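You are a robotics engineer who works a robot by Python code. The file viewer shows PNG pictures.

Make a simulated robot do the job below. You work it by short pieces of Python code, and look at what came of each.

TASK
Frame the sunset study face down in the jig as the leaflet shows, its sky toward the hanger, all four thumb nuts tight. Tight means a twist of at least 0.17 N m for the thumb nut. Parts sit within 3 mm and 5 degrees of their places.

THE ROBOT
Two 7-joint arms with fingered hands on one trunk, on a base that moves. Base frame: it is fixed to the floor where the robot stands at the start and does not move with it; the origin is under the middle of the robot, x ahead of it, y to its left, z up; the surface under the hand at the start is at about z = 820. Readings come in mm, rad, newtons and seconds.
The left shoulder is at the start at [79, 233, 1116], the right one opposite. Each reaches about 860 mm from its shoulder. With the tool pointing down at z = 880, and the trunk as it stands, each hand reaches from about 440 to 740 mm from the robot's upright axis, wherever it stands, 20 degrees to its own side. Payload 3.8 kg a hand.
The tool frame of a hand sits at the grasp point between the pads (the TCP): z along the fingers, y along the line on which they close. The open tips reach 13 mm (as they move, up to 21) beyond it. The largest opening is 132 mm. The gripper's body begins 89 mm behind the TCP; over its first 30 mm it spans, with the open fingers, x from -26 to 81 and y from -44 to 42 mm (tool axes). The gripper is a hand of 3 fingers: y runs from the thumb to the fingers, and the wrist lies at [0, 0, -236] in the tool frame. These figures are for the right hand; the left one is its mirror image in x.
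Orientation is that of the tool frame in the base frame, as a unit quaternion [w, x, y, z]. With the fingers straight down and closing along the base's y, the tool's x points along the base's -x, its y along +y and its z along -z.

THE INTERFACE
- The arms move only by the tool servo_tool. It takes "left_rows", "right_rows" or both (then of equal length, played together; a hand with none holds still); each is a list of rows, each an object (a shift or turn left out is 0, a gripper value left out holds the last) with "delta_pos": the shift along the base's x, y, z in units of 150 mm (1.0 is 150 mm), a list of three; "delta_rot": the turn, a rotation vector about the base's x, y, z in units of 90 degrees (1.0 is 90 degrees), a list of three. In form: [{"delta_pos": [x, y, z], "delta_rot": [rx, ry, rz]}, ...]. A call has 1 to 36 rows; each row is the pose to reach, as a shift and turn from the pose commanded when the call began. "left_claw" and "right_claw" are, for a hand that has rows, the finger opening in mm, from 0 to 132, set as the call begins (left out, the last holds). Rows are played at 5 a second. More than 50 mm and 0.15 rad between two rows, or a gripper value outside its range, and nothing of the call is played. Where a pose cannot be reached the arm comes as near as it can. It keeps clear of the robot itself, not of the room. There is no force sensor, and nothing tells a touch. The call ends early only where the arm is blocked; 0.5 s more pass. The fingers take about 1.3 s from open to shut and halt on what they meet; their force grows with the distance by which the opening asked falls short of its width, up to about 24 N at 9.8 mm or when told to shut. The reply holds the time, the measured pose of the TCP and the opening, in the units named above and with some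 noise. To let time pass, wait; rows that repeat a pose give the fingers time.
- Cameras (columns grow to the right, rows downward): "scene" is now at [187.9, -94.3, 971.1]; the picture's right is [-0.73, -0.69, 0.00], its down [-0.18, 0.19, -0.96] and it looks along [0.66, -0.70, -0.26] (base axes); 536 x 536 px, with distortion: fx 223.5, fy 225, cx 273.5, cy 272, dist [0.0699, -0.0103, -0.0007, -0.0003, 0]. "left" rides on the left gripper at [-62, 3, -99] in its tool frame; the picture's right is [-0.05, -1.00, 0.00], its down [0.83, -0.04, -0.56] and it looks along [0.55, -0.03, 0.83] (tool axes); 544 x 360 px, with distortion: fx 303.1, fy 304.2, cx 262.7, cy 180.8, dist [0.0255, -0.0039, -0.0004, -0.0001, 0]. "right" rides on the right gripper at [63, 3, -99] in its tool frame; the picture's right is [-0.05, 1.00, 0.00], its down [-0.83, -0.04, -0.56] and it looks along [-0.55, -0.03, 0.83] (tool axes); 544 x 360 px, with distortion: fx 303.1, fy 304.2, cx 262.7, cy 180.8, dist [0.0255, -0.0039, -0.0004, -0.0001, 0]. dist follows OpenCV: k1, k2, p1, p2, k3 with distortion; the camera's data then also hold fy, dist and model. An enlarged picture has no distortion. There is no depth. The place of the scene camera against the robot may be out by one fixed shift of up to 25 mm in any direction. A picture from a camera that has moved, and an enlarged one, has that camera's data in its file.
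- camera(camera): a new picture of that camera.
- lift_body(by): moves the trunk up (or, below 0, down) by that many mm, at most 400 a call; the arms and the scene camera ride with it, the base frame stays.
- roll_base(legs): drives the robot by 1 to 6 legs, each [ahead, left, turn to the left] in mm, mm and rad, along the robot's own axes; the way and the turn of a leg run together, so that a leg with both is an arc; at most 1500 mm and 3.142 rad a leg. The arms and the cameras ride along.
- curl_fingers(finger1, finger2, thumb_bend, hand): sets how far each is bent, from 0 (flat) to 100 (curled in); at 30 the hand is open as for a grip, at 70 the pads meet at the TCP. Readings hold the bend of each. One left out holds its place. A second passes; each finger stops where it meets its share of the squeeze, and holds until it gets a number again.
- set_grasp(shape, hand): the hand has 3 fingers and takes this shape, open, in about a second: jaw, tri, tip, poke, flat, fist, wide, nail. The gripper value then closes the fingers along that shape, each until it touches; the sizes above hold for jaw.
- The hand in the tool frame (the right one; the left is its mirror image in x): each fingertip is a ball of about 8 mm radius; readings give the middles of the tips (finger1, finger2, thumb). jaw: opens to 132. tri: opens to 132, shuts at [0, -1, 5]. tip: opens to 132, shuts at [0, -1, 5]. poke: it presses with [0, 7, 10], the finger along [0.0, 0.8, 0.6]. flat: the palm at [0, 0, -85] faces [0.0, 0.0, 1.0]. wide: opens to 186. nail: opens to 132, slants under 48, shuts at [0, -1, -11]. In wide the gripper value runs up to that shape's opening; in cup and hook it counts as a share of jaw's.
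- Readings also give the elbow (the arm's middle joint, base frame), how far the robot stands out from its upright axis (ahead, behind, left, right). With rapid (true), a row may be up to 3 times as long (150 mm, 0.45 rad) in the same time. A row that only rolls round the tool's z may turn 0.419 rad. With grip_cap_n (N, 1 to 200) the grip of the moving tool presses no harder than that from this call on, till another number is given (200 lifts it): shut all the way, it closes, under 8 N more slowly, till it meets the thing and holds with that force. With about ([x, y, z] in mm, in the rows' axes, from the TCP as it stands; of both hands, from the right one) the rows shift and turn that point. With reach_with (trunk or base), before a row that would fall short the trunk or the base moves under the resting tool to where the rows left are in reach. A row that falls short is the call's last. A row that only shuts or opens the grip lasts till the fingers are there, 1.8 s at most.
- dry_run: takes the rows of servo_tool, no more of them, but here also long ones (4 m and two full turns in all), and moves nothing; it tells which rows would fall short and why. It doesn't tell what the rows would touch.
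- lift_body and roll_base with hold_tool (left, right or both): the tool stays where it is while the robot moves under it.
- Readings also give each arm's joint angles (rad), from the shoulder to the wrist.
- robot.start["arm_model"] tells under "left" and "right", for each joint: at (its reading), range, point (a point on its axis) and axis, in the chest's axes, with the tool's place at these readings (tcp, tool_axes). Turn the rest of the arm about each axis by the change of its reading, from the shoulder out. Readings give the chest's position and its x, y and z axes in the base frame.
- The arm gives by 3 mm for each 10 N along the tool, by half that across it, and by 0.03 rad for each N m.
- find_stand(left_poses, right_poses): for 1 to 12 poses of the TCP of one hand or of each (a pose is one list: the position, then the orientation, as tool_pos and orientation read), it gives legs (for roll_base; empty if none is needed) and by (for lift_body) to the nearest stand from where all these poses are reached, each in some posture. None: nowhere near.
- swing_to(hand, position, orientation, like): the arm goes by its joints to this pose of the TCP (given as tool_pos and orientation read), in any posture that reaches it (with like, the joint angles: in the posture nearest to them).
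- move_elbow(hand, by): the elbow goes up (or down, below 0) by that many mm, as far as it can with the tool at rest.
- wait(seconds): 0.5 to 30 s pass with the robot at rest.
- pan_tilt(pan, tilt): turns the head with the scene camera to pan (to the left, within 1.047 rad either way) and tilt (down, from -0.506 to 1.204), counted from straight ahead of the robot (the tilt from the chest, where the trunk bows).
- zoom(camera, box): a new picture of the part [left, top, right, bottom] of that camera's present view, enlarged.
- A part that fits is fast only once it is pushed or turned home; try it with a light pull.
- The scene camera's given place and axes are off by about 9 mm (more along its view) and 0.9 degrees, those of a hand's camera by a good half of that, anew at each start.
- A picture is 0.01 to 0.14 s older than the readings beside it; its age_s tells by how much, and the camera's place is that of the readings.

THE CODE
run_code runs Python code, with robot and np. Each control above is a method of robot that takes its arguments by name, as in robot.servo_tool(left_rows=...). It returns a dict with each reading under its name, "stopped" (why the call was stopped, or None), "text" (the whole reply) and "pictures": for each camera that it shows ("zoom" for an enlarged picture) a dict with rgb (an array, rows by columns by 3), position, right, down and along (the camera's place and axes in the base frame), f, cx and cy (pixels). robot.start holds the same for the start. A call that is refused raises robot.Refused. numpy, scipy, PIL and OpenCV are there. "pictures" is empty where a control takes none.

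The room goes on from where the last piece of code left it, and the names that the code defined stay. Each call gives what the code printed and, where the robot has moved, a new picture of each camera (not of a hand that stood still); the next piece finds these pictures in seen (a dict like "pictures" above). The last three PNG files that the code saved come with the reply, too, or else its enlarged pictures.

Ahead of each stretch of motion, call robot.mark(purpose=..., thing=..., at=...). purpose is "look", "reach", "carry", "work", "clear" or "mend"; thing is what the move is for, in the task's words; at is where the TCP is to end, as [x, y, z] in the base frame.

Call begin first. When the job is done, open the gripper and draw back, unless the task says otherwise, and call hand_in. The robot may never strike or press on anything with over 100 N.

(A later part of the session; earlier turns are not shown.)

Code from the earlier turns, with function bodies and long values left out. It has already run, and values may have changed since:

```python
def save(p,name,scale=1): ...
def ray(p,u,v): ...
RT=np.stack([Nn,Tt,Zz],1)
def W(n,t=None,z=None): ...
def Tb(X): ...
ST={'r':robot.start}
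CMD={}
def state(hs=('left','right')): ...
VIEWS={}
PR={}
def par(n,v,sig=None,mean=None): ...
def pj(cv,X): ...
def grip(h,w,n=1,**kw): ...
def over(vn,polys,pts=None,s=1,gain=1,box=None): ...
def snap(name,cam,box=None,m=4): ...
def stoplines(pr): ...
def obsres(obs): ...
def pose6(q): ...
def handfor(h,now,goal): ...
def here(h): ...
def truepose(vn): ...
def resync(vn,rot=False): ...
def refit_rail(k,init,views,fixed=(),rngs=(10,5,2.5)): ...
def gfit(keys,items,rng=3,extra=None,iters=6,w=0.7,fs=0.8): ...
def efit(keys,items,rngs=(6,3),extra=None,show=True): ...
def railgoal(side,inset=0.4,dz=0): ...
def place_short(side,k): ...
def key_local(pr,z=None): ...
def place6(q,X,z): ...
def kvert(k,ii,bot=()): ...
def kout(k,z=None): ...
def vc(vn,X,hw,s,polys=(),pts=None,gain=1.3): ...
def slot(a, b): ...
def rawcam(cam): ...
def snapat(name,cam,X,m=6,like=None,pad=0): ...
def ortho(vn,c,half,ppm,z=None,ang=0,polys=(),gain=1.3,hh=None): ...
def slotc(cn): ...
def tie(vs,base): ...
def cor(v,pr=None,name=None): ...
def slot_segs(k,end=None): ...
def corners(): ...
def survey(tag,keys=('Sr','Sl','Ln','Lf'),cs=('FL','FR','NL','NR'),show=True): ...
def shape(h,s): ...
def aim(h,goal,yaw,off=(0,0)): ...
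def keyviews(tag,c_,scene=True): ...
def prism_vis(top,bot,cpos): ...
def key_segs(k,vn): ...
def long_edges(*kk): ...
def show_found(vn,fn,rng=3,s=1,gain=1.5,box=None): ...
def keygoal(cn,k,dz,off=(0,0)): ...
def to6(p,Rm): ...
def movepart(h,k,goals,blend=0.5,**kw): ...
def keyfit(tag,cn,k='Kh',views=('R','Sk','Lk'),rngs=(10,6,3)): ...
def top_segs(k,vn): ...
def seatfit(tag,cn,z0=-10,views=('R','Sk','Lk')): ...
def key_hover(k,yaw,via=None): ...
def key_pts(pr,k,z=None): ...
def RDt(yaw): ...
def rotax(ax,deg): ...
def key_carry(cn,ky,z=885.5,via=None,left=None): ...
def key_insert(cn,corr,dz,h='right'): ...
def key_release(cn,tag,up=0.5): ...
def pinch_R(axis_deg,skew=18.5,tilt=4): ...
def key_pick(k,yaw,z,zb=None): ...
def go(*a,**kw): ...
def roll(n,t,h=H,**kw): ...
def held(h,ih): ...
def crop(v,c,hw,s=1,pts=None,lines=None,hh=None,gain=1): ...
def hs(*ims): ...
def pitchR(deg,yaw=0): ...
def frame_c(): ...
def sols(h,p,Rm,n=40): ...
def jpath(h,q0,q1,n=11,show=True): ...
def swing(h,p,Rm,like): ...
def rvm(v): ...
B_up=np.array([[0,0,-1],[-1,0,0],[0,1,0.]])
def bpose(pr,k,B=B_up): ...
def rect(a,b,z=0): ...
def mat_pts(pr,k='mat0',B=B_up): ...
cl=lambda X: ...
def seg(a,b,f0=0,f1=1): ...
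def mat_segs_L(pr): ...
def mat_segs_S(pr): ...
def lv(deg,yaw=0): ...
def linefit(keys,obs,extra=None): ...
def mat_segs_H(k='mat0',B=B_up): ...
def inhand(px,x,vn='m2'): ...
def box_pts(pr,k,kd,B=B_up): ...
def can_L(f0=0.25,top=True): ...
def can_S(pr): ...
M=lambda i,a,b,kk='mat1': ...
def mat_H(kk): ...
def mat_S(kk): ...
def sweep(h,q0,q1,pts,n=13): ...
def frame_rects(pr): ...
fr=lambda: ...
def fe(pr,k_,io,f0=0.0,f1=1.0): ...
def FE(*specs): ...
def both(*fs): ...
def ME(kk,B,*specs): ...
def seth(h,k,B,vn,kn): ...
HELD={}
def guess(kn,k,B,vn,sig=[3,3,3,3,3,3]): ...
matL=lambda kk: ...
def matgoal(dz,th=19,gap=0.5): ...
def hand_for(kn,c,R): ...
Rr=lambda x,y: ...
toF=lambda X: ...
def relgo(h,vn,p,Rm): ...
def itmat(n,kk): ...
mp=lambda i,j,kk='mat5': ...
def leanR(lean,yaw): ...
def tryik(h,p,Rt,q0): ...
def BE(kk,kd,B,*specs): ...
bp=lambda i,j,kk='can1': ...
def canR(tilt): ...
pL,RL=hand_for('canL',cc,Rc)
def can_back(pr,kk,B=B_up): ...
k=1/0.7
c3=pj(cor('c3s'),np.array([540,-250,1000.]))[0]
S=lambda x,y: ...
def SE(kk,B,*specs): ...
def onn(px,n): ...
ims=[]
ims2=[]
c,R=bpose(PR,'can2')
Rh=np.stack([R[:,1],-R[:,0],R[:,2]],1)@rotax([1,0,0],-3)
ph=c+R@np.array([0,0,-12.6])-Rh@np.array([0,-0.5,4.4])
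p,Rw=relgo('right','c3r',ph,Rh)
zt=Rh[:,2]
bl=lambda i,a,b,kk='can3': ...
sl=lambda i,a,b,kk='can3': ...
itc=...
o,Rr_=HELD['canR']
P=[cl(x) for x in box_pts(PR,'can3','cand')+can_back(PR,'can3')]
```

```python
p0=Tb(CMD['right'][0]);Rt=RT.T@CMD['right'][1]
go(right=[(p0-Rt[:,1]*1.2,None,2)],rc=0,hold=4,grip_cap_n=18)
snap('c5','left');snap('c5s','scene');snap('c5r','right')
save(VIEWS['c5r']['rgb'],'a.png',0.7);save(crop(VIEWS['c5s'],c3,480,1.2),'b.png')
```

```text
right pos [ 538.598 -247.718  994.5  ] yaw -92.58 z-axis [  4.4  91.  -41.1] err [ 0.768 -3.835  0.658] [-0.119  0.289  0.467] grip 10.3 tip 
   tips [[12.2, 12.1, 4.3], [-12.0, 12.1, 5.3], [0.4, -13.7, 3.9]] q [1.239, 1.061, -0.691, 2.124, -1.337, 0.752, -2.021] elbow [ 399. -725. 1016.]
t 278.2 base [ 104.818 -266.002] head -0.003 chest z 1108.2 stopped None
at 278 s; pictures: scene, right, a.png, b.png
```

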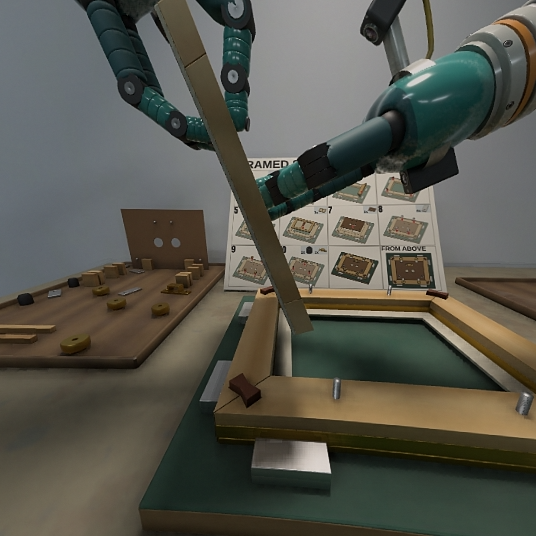

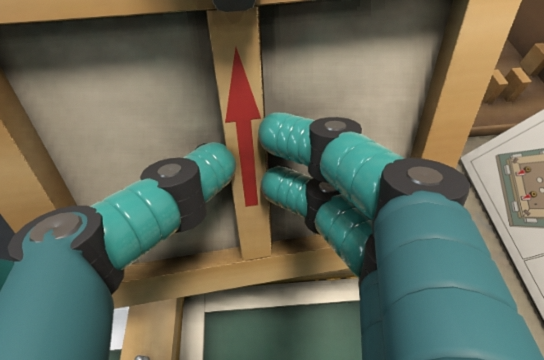

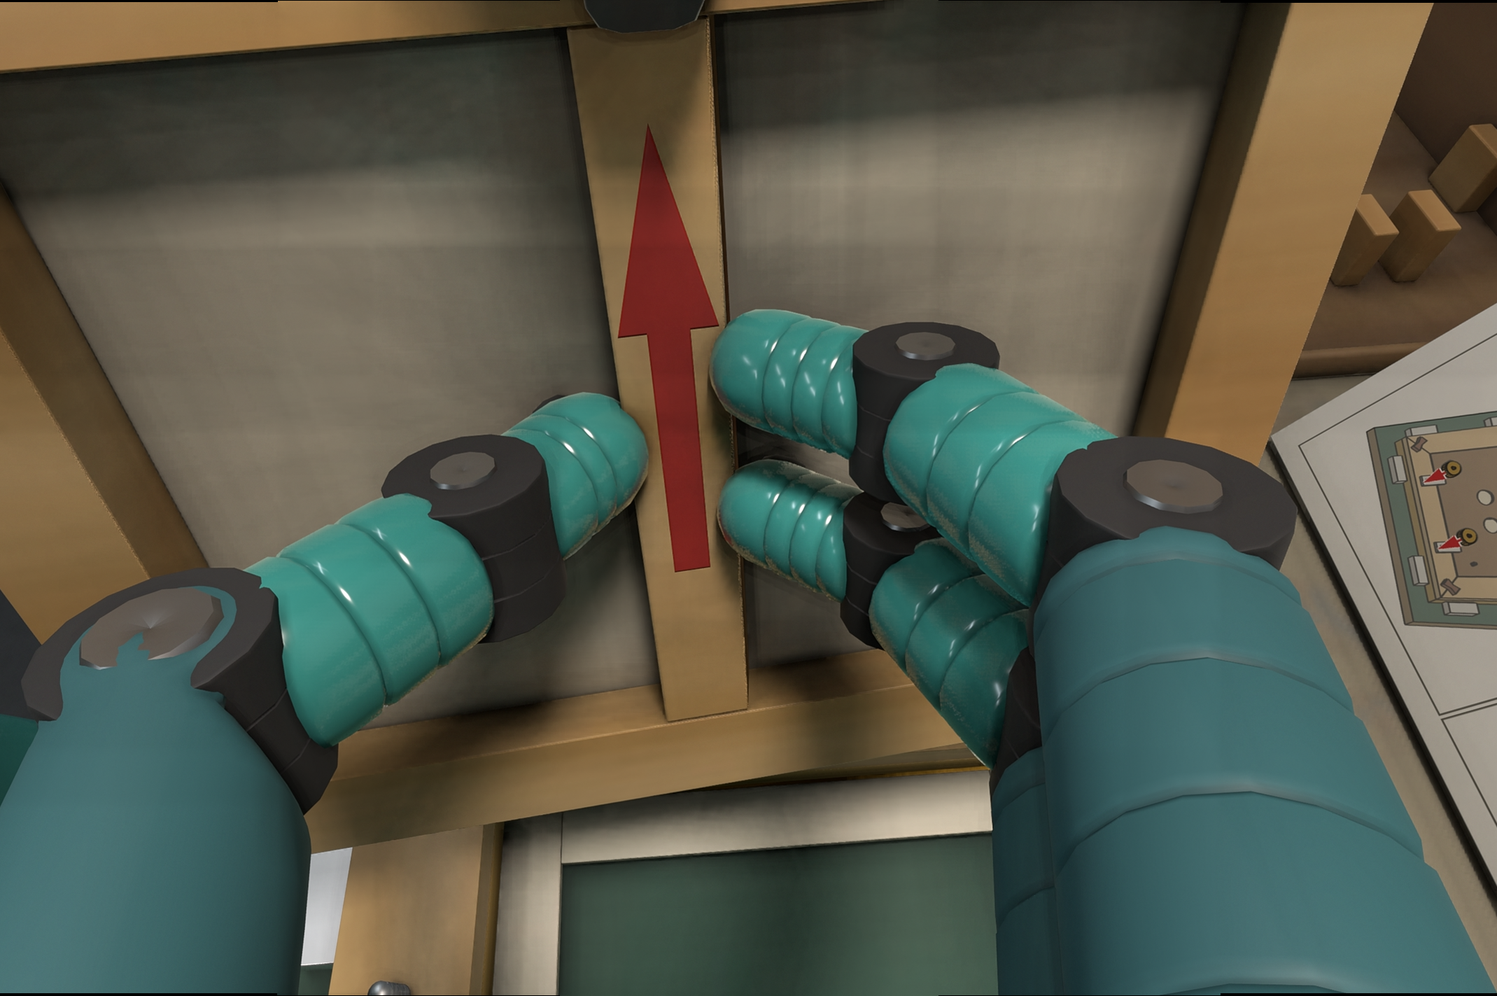

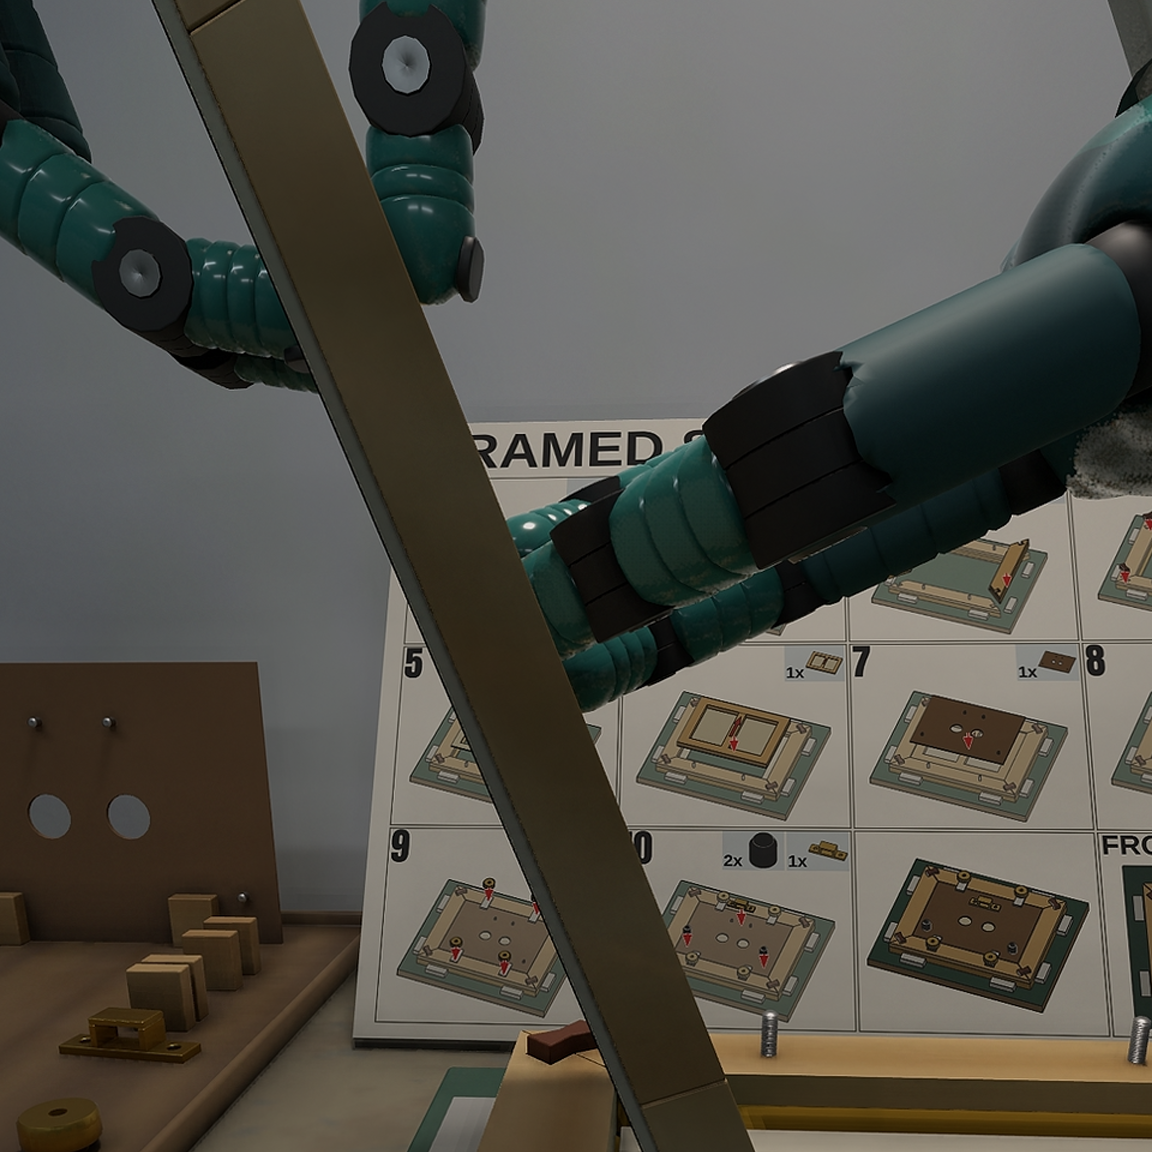

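```python
PR['v_c5s']=PR['v_c4s'].copy();PR['v_c5']=PR['v_c4'].copy()
def can_back(pr,kk,B=B_up):
    c,R=bpose(pr,kk,B);d=pr['cand'];s=pr['cans'];sx=d[0]/100
    a,b,w=(100-s[0])*sx,75-s[0],s[1]/2*sx
    out=[]
    for z in (-d[2],-d[2]*2/14):
        for x0,x1 in ((-a,-w),(w,a)):
            out.append(np.array([[x0,-b,z],[x1,-b,z],[x1,b,z],[x0,b,z]])@R.T+c)
    return out
par('can4',PR['can3'],[10]*6)
par('cand',[96,75,13],[10,0.1,2]);par('cans',[20,16,9.8],[0.1,0.1,0.5])
bl=lambda i,a,b,kk='can4':(lambda pr:(box_pts(pr,kk,'cand')[i][a],box_pts(pr,kk,'cand')[i][b]))
sl=lambda i,a,b,kk='can4':(lambda pr:(can_back(pr,kk)[i][a],can_back(pr,kk)[i][b]))
linefit(['can4','cand'],[('c5r',bl(1,0,1),np.array([(320,850),(960,745)])*k),('c5r',bl(1,0,3),np.array([(1428,5),(1272,440)])*k),
  ('c5r',sl(1,0,3),np.array([(568,32),(667,720)])*k),('c5r',sl(0,1,2),np.array([(707,20),(746,708)])*k),('c5r',sl(1,2,3),np.array([(10,72),(560,30)])*k),('c5r',sl(0,0,3),np.array([(1290,5),(1168,440)])*k),
  ('c5s',bl(0,1,2),[S(155,5),S(640,1145)]),('c5s',bl(1,1,2),[S(302,5),S(750,1145)])])
P=[cl(x) for x in box_pts(PR,'can4','cand')+can_back(PR,'can4')]
save(over('c5r',P,s=0.7),'a.png');save(over('c5',P,s=0.6),'b.png');save(over('c5s',P,s=0.75,box=[300,0,1500,1700]),'c.png')
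```

```text
[('can4', array([ 536.768, -232.884,  985.511,  -17.72 ,  -15.821,  -83.023])), ('cand', array([92.976, 74.841, 11.541]))] res [ 3.5 -0.1 -6.9  4.6  2.6  1.2 -2.7 -3.7 -2.2  3.3 -0.1  7.   0.5 -0.7  2.8 -0.8]
at 278 s; pictures: a.png, b.png, c.png
```

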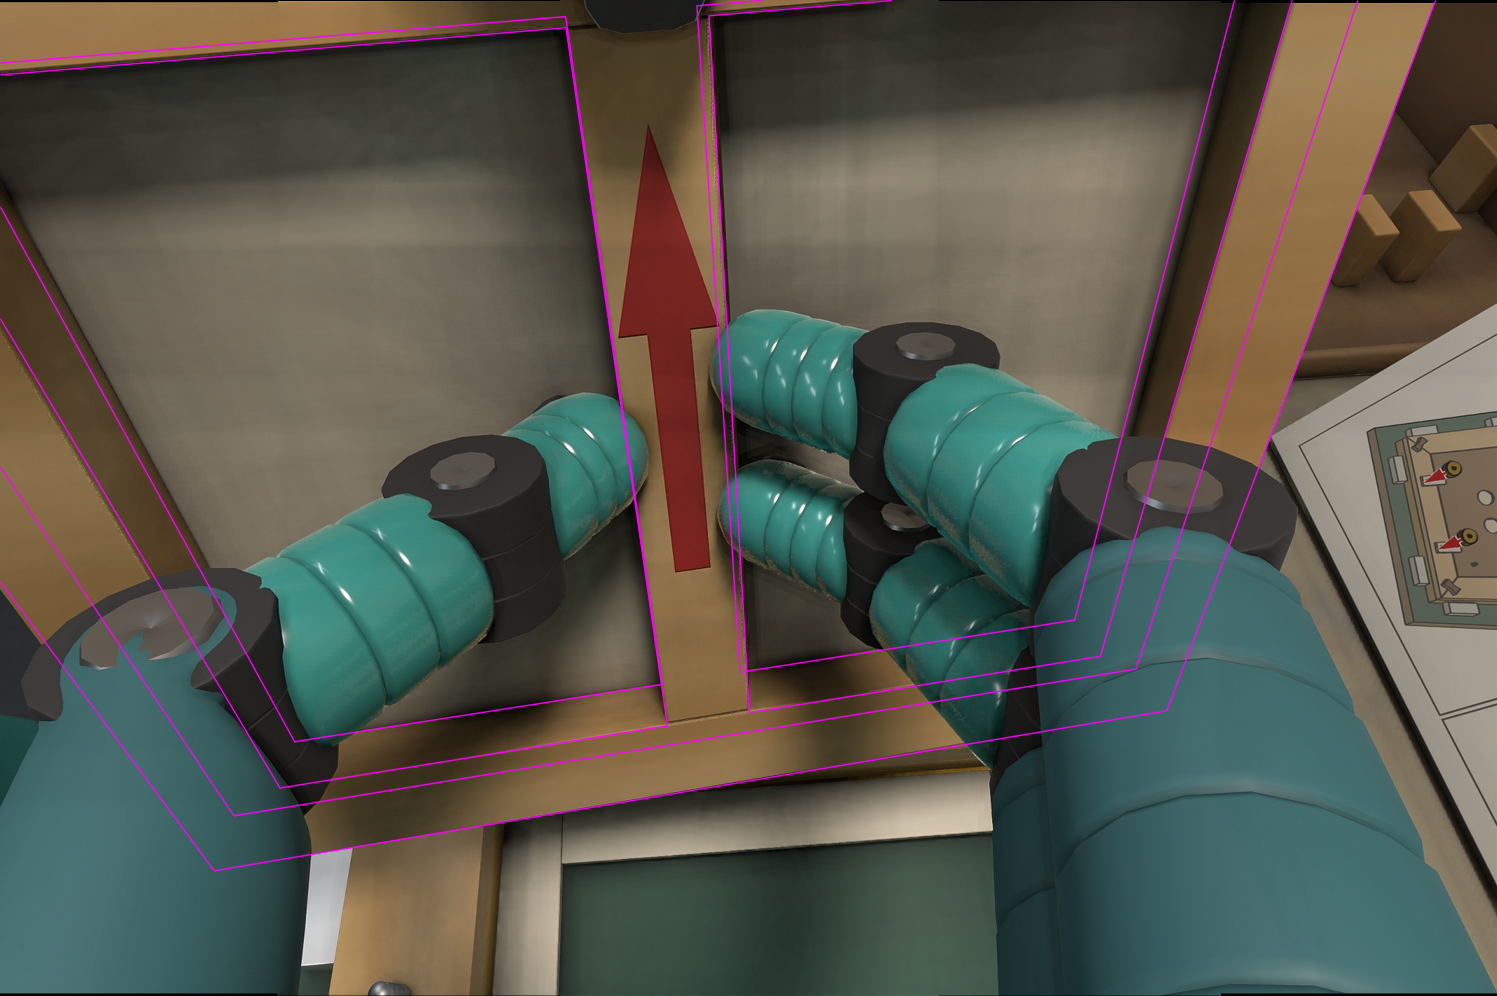

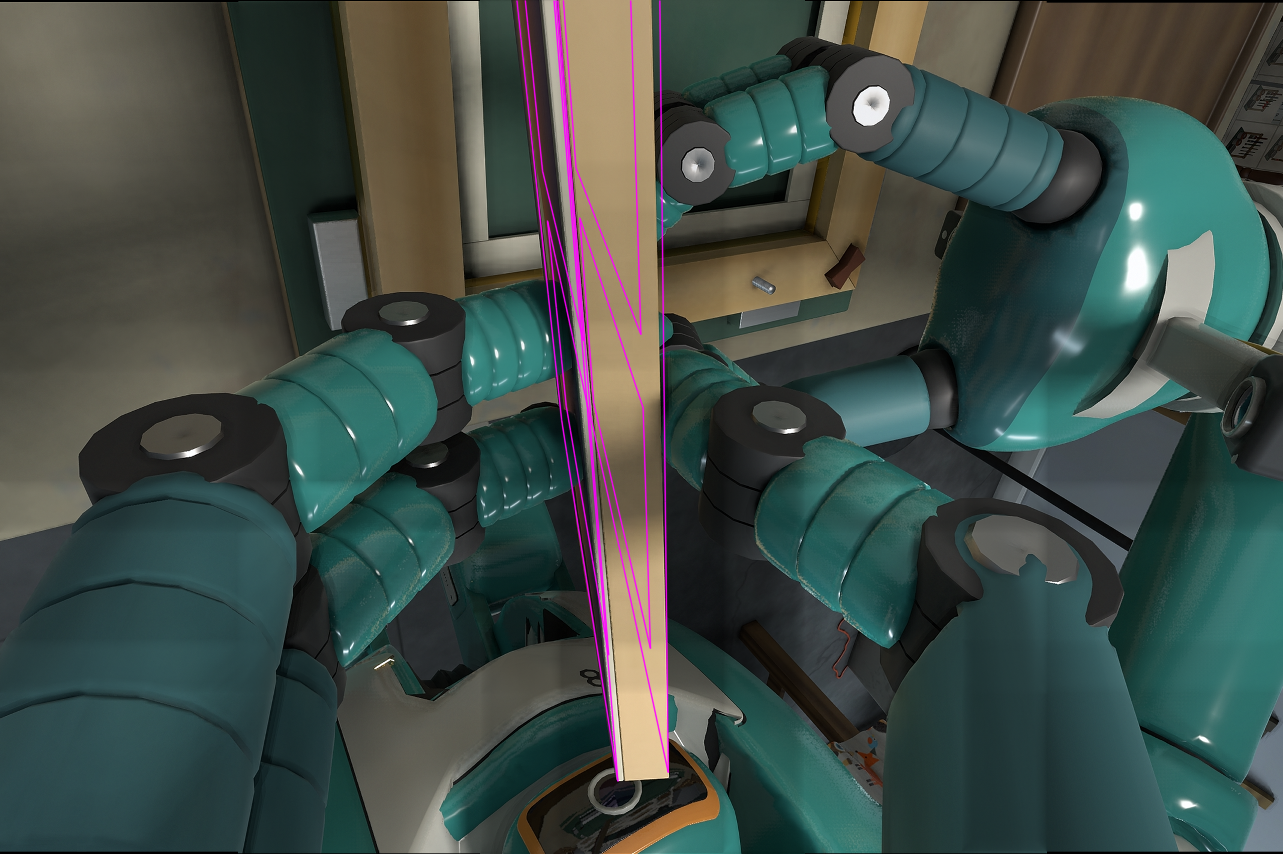

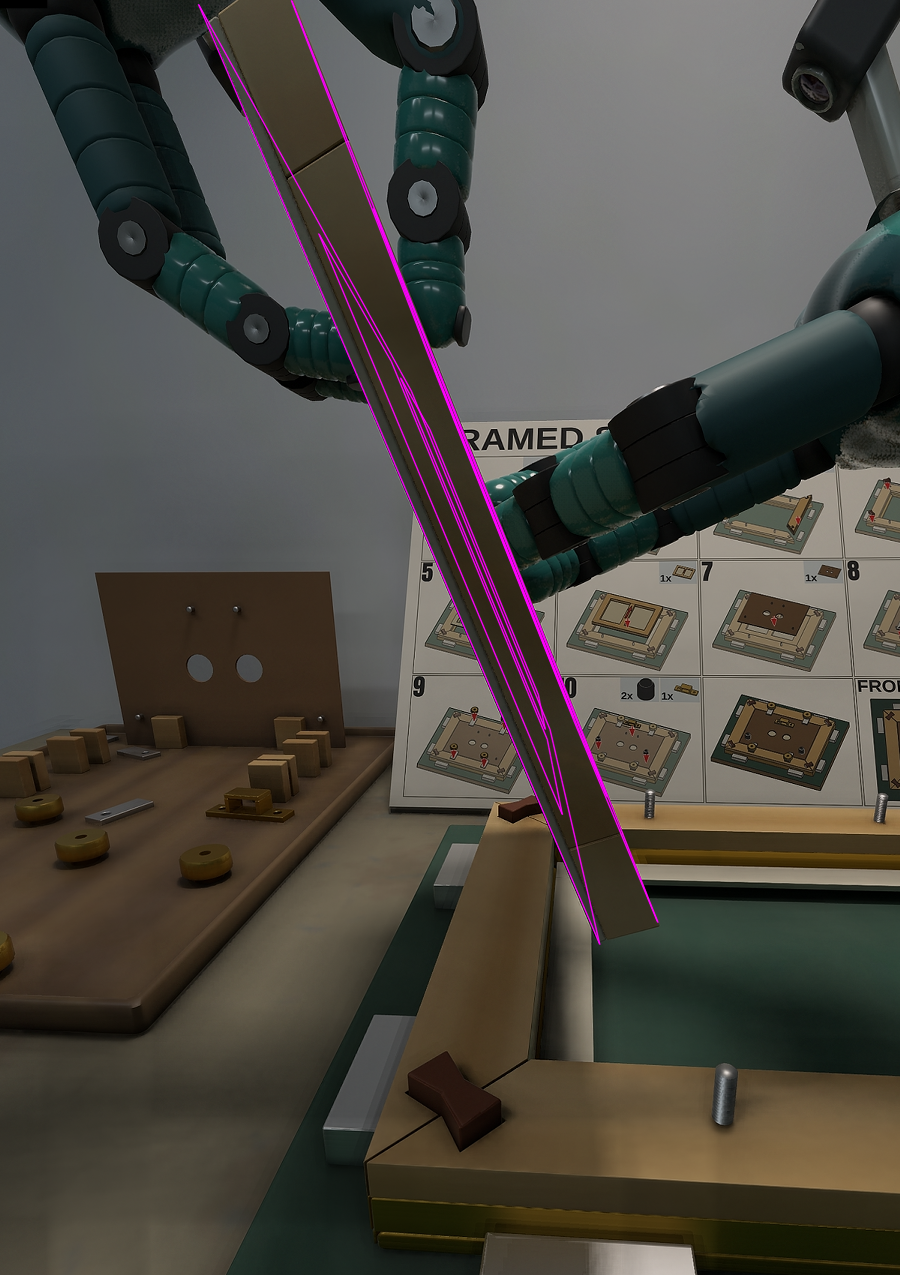

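```python
c,R=bpose(PR,'can3');cv=cor('c4s')
def oncan(px,x,cv=cv,c=c,R=R):
    o,d=ray(cv,*px);o=(o-c)@R;d=d@R;return (o+d*(x-o[0])/d[0]).round(1)
v=VIEWS['c4s'];cc_=S(510,630)
save(hs(crop(v,cc_,90,4,gain=1.8),crop(VIEWS['c4r'],(850*k,440*k),120,3,gain=1.8)),'a.png')
save(hs(crop(VIEWS['c3r'],(850*k,440*k),120,2,gain=1.8),crop(VIEWS['c5r'],(770*k,440*k),120,2,gain=1.8),crop(VIEWS['c5r'],(590*k,440*k),120,2,gain=1.8)),'b.png')
p,Rm=truepose('c4r');T_=np.array(VIEWS['c4r']['r']['right_fingertips'])@Rm.T+p
print((pj(cv,T_)-cc_+90)*4)
print(cc_)
```

```text
[[434.446 117.883]
 [575.579 511.538]
 [416.9   296.67 ]]
(np.float64(949.8647156168923), np.float64(735.2902875975125))
at 278 s; pictures: a.png, b.png
```

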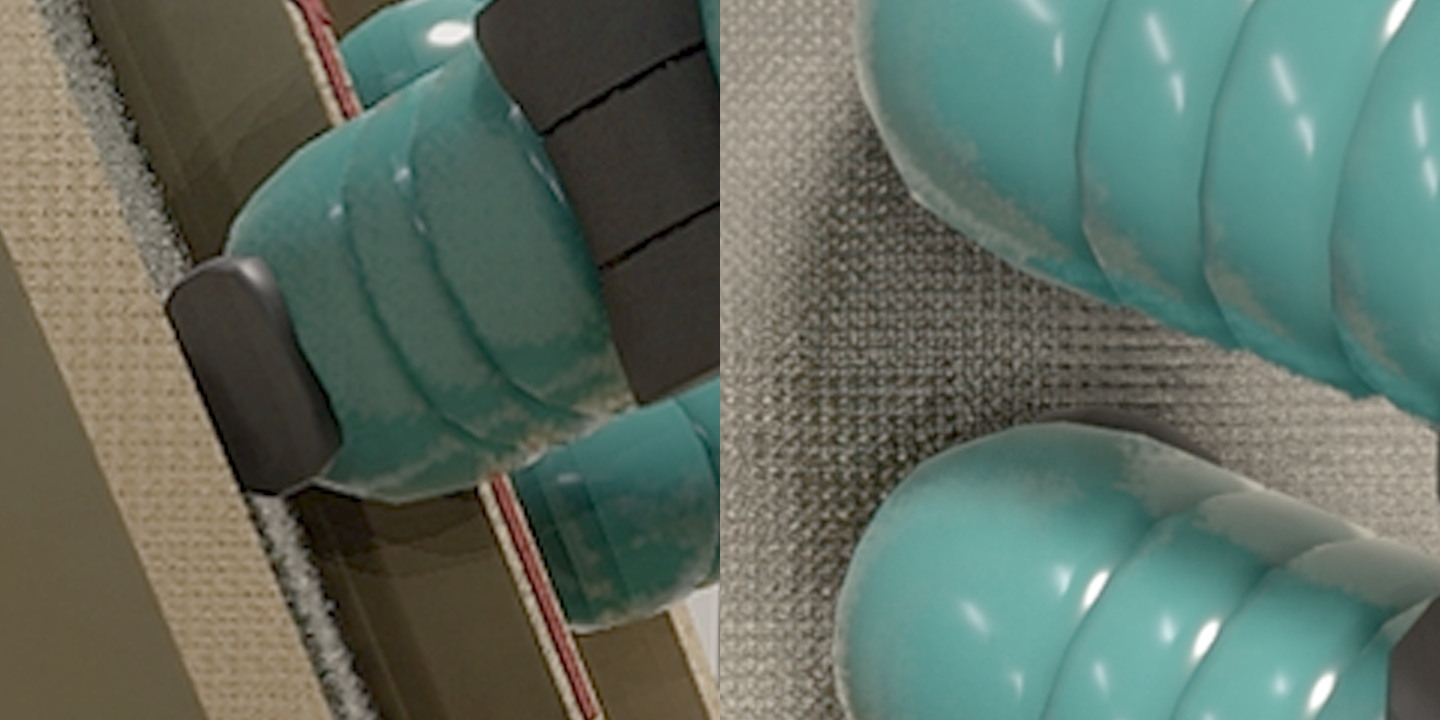

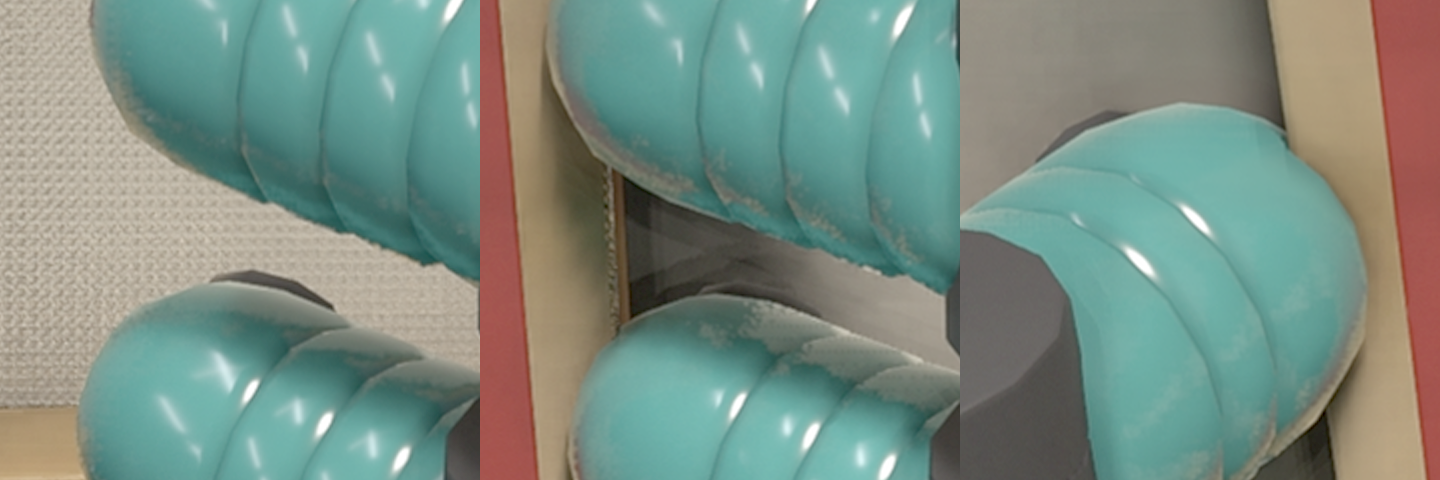

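```python
PR['v_c5r']=PR['v_c4r'].copy()
itc=[('c5r',both(BE('can4','cand',B_up,(1,0,3,0.45,0.8),(1,0,1,0.2,0.8)),SE('can4',B_up,(1,1,2,0.4,0.6),(0,0,3,0.5,0.95),(1,0,3,0.02,0.98),(0,1,2,0.02,0.98),(1,2,3,0.2,0.95),(0,0,1,0.3,0.95),(1,0,1,0.05,0.9)),FE(('Sl','i',0.05,0.95)))),
     ('c5s',both(BE('can4','cand',B_up,(0,1,2,0.05,0.85),(1,1,2,0.05,0.85)),FE(('Ln','i'),('Ln','o',0.3,1),('Lf','i',0.05,0.8),('Sl','o',0,0.5)))),
     ('c5',BE('can4','cand',B_up,(0,2,3,0,0.25),(1,2,3,0,0.25),(1,2,3,0.55,0.7),(0,2,3,0.55,0.7)))]
efit(['can4','cand','v_c5','v_c5r','v_c5s'],itc,rngs=(12,6,3))
print(seth('right','can4',B_up,'c5r','canR'),truepose('c5r')[0],PR['v_c5r'])
o,Rr_=HELD['canR'];print('tips in canvas',(np.array(VIEWS['c5r']['r']['right_fingertips'])-o)@Rr_)
# the thumb's joint knuckles in both scene pictures show whether the hand itself moved
save(hs(crop(VIEWS['c4s'],S(650,560),170,2.2,gain=1.6),crop(VIEWS['c5s'],S(650,560),170,2.2,gain=1.6)),'a.png')
```

```text
[('c5r', 210, 0.48), ('c5s', 149, 0.24), ('c5', 81, 0.25)]
can4 [ 533.294 -234.081  983.15   -17.802  -15.621  -82.707] +- [0.694 0.204 0.455 0.087 0.079 0.062]
cand [93.466 74.933 11.144] +- [0.116 0.072 0.08 ]
(array([-1.785, -2.582, 16.747]), array([[-0.013,  0.999,  0.044],
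       [-0.988, -0.006, -0.153],
       [-0.153, -0.046,  0.987]])) [ 535.16  -248.714  991.676] [ 0.001 -0.001  0.    -3.161  2.659  1.866]
tips in canvas [[-12.792  14.449 -13.916]
 [-12.627  -9.771 -14.001]
 [ 12.92    2.84  -10.883]]
at 278 s; pictures: a.png
```

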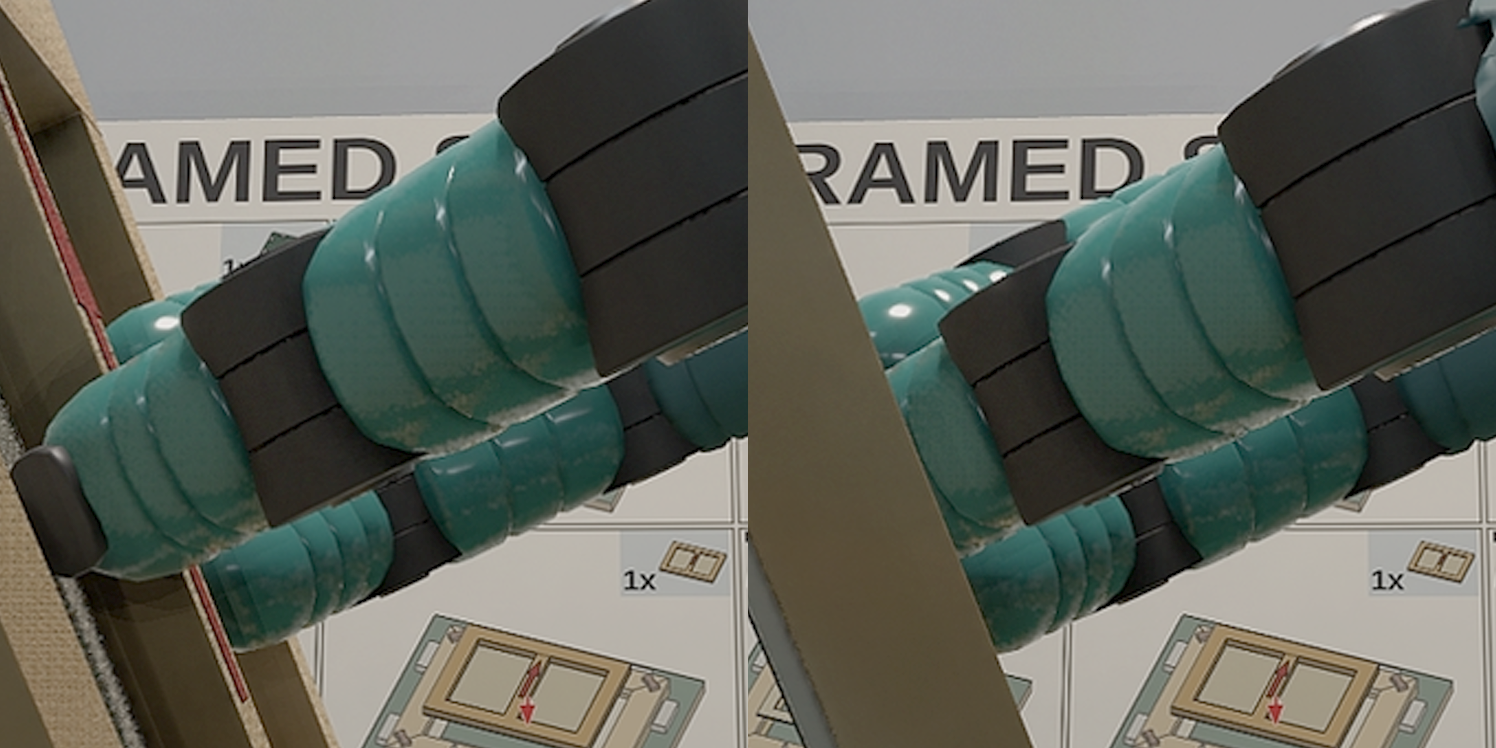

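```python
robot.mark(purpose='clear',thing='canvas',at=[float(x) for x in W(pL)])
grip('left',40,4)
state(['right'])
snap('c6','left');snap('c6s','scene');snap('c6r','right')
save(VIEWS['c6r']['rgb'],'a.png',0.7);save(crop(VIEWS['c6s'],c3,480,1.2),'b.png')
```

```text
left pos [ 538.444 -211.149 1048.5  ] yaw 0.31 z-axis [ -0.1 -50.3 -86.4] err [-0.241 -0.754  0.984] [-0.342  0.307 -0.013] grip 39.0 wide 
   tips [[-11.9, 27.2, 3.9], [11.7, 28.5, 5.4], [-0.3, -29.1, 3.6]] q [1.785, 1.168, -0.857, 1.993, -1.183, 1.375, -0.269] elbow [ 438.  169. 1154.]
t 280.0 base [ 104.818 -266.002] head -0.003 chest z 1108.2 stopped None
right pos [ 538.598 -247.718  994.2  ] yaw -92.40 z-axis [  4.1  91.1 -41. ] err [ 0.768 -3.835  0.358] [-0.05   0.281  0.653] grip 10.0 tip 
   tips [[12.2, 12.1, 4.3], [-12.2, 11.3, 5.1], [-0.6, -12.8, 3.1]] q [1.239, 1.059, -0.691, 2.122, -1.335, 0.754, -2.023] elbow [ 399. -725. 1016.]
t 280.0 base [ 104.818 -266.002] head -0.003 chest z 1108.2 stopped None
at 280 s; pictures: scene, left, a.png, b.png
```

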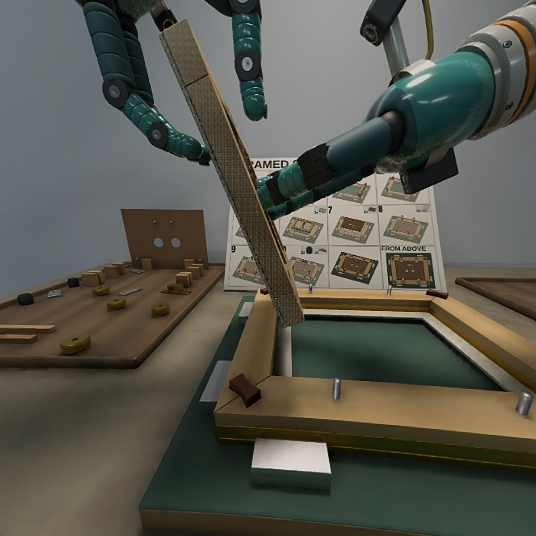

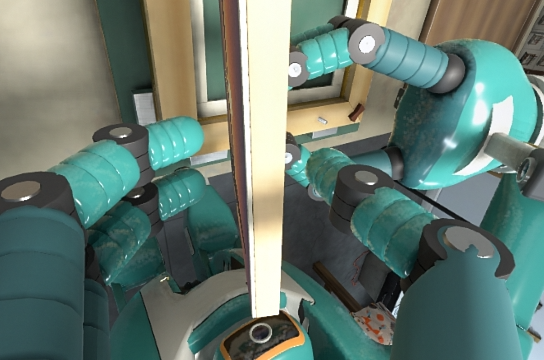

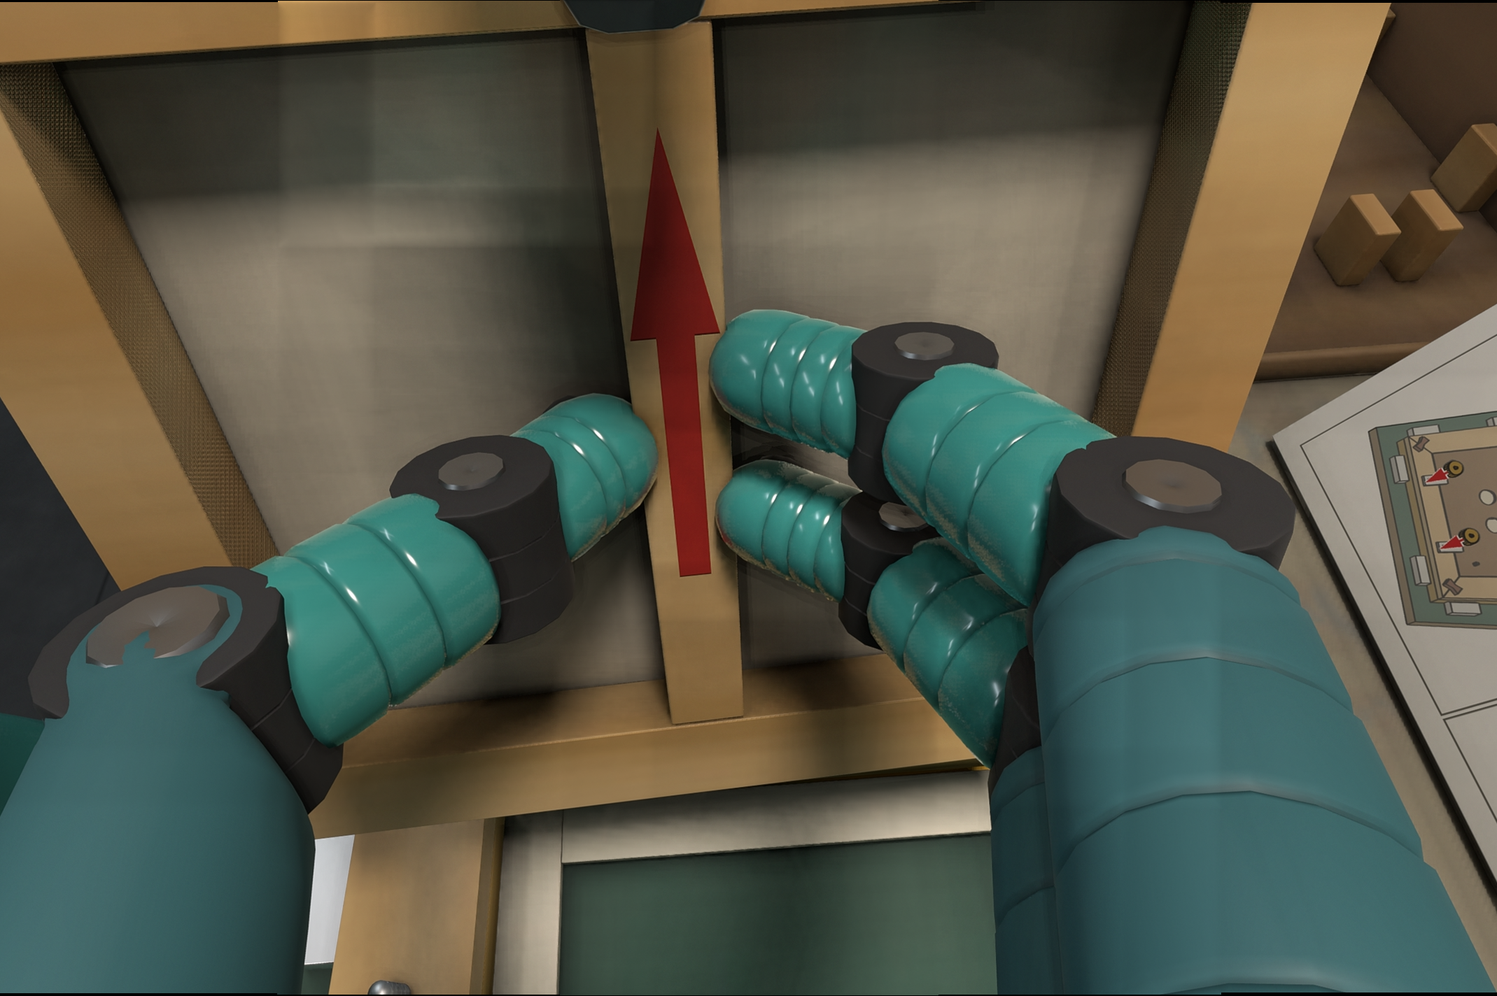

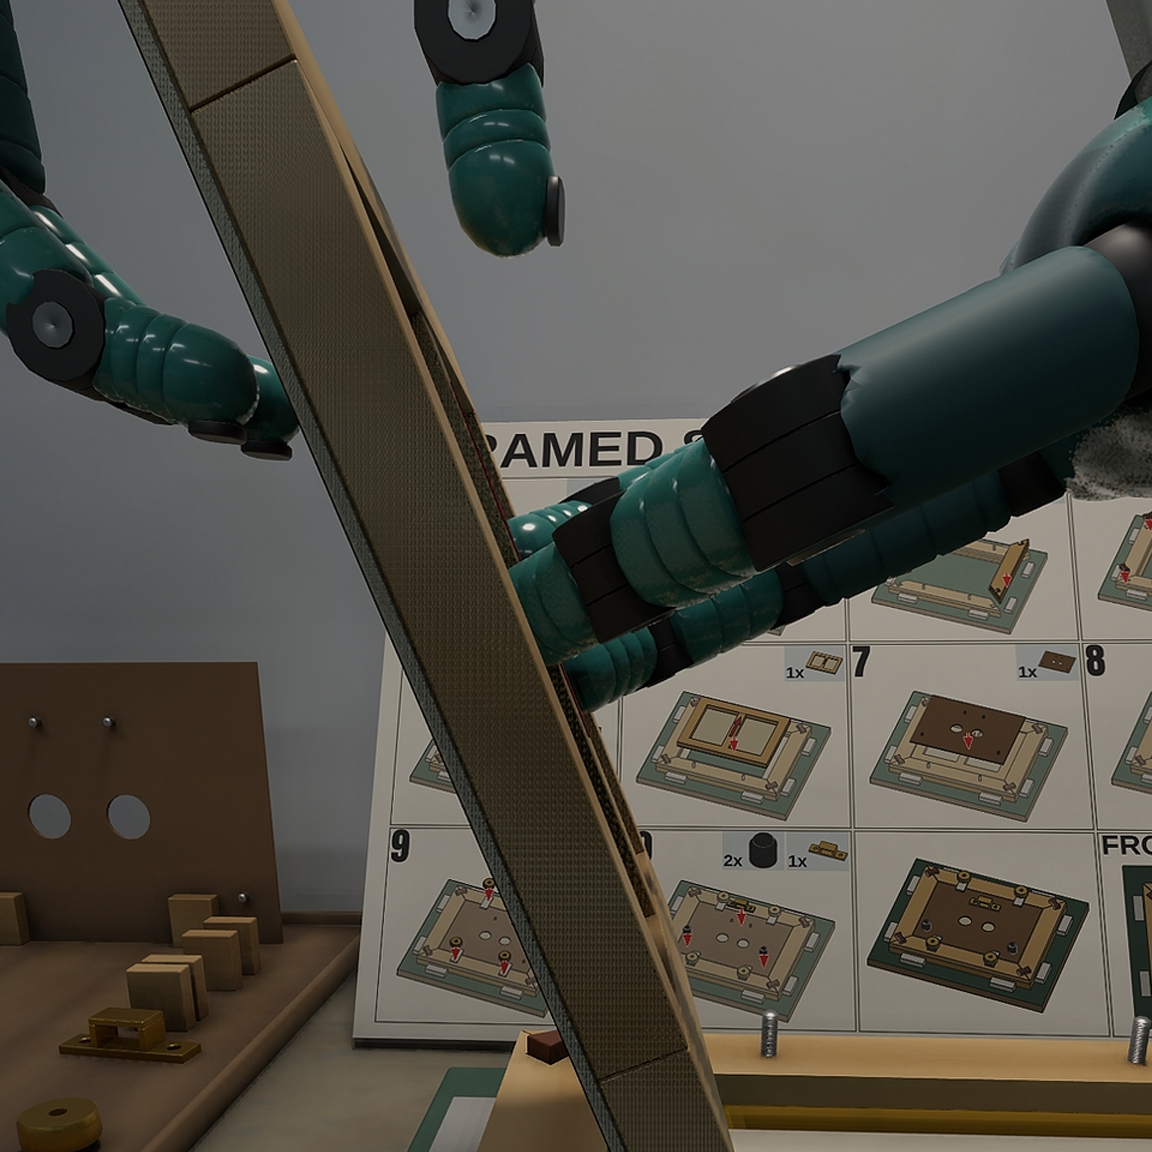

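```python
PR['v_c6s']=PR['v_c4s'].copy();PR['v_c6']=PR['v_c4'].copy();PR['v_c6r']=PR['v_c4r'].copy()
par('can5',PR['can4'],[10]*6)
par('cand',[85,75,14],[10,0.1,0.3])
bl=lambda i,a,b,kk='can5':(lambda pr:(box_pts(pr,kk,'cand')[i][a],box_pts(pr,kk,'cand')[i][b]))
sl=lambda i,a,b,kk='can5':(lambda pr:(can_back(pr,kk)[i][a],can_back(pr,kk)[i][b]))
linefit(['can5','cand'],[('c6r',bl(1,0,1),np.array([(325,837),(970,757)])*k),('c6r',bl(1,0,3),np.array([(1386,5),(1233,440)])*k),('c6r',bl(1,1,2),np.array([(3,405),(118,588)])*k),
  ('c6r',sl(1,0,3),np.array([(585,35),(671,722)])*k),('c6r',sl(0,1,2),np.array([(712,25),(743,714)])*k),('c6r',sl(1,2,3),np.array([(10,62),(560,29)])*k),('c6r',sl(0,0,3),np.array([(1250,5),(1135,435)])*k),
  ('c6s',bl(0,1,2),[S(120,5),S(606,1145)]),('c6s',bl(1,1,2),[S(274,5),S(730,1145)])])
P=[cl(x) for x in box_pts(PR,'can5','cand')+can_back(PR,'can5')]
save(over('c6r',P,s=0.7),'a.png');save(over('c6',P,s=0.6),'b.png');save(over('c6s',P,s=0.75,box=[300,0,1500,1700]),'c.png')
print(seth('right','can5',B_up,'c6r','canR'))
```

```text
[('can5', array([ 537.534, -231.817,  985.034,  -17.935,  -15.738,  -85.512])), ('cand', array([82.404, 75.02 , 13.931]))] res [-0.3 -0.1 -3.7  1.4 -0.7  0.9 -0.1  0.4  0.2 -1.6 -2.3  2.3 -0.6  5.3  2.  -2.4 -0.1 -0.3]
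(array([-2.041, -1.842, 19.237]), array([[ 0.   ,  0.999,  0.044],
       [-0.995,  0.005, -0.103],
       [-0.103, -0.044,  0.994]]))
at 280 s; pictures: a.png, b.png, c.png
```

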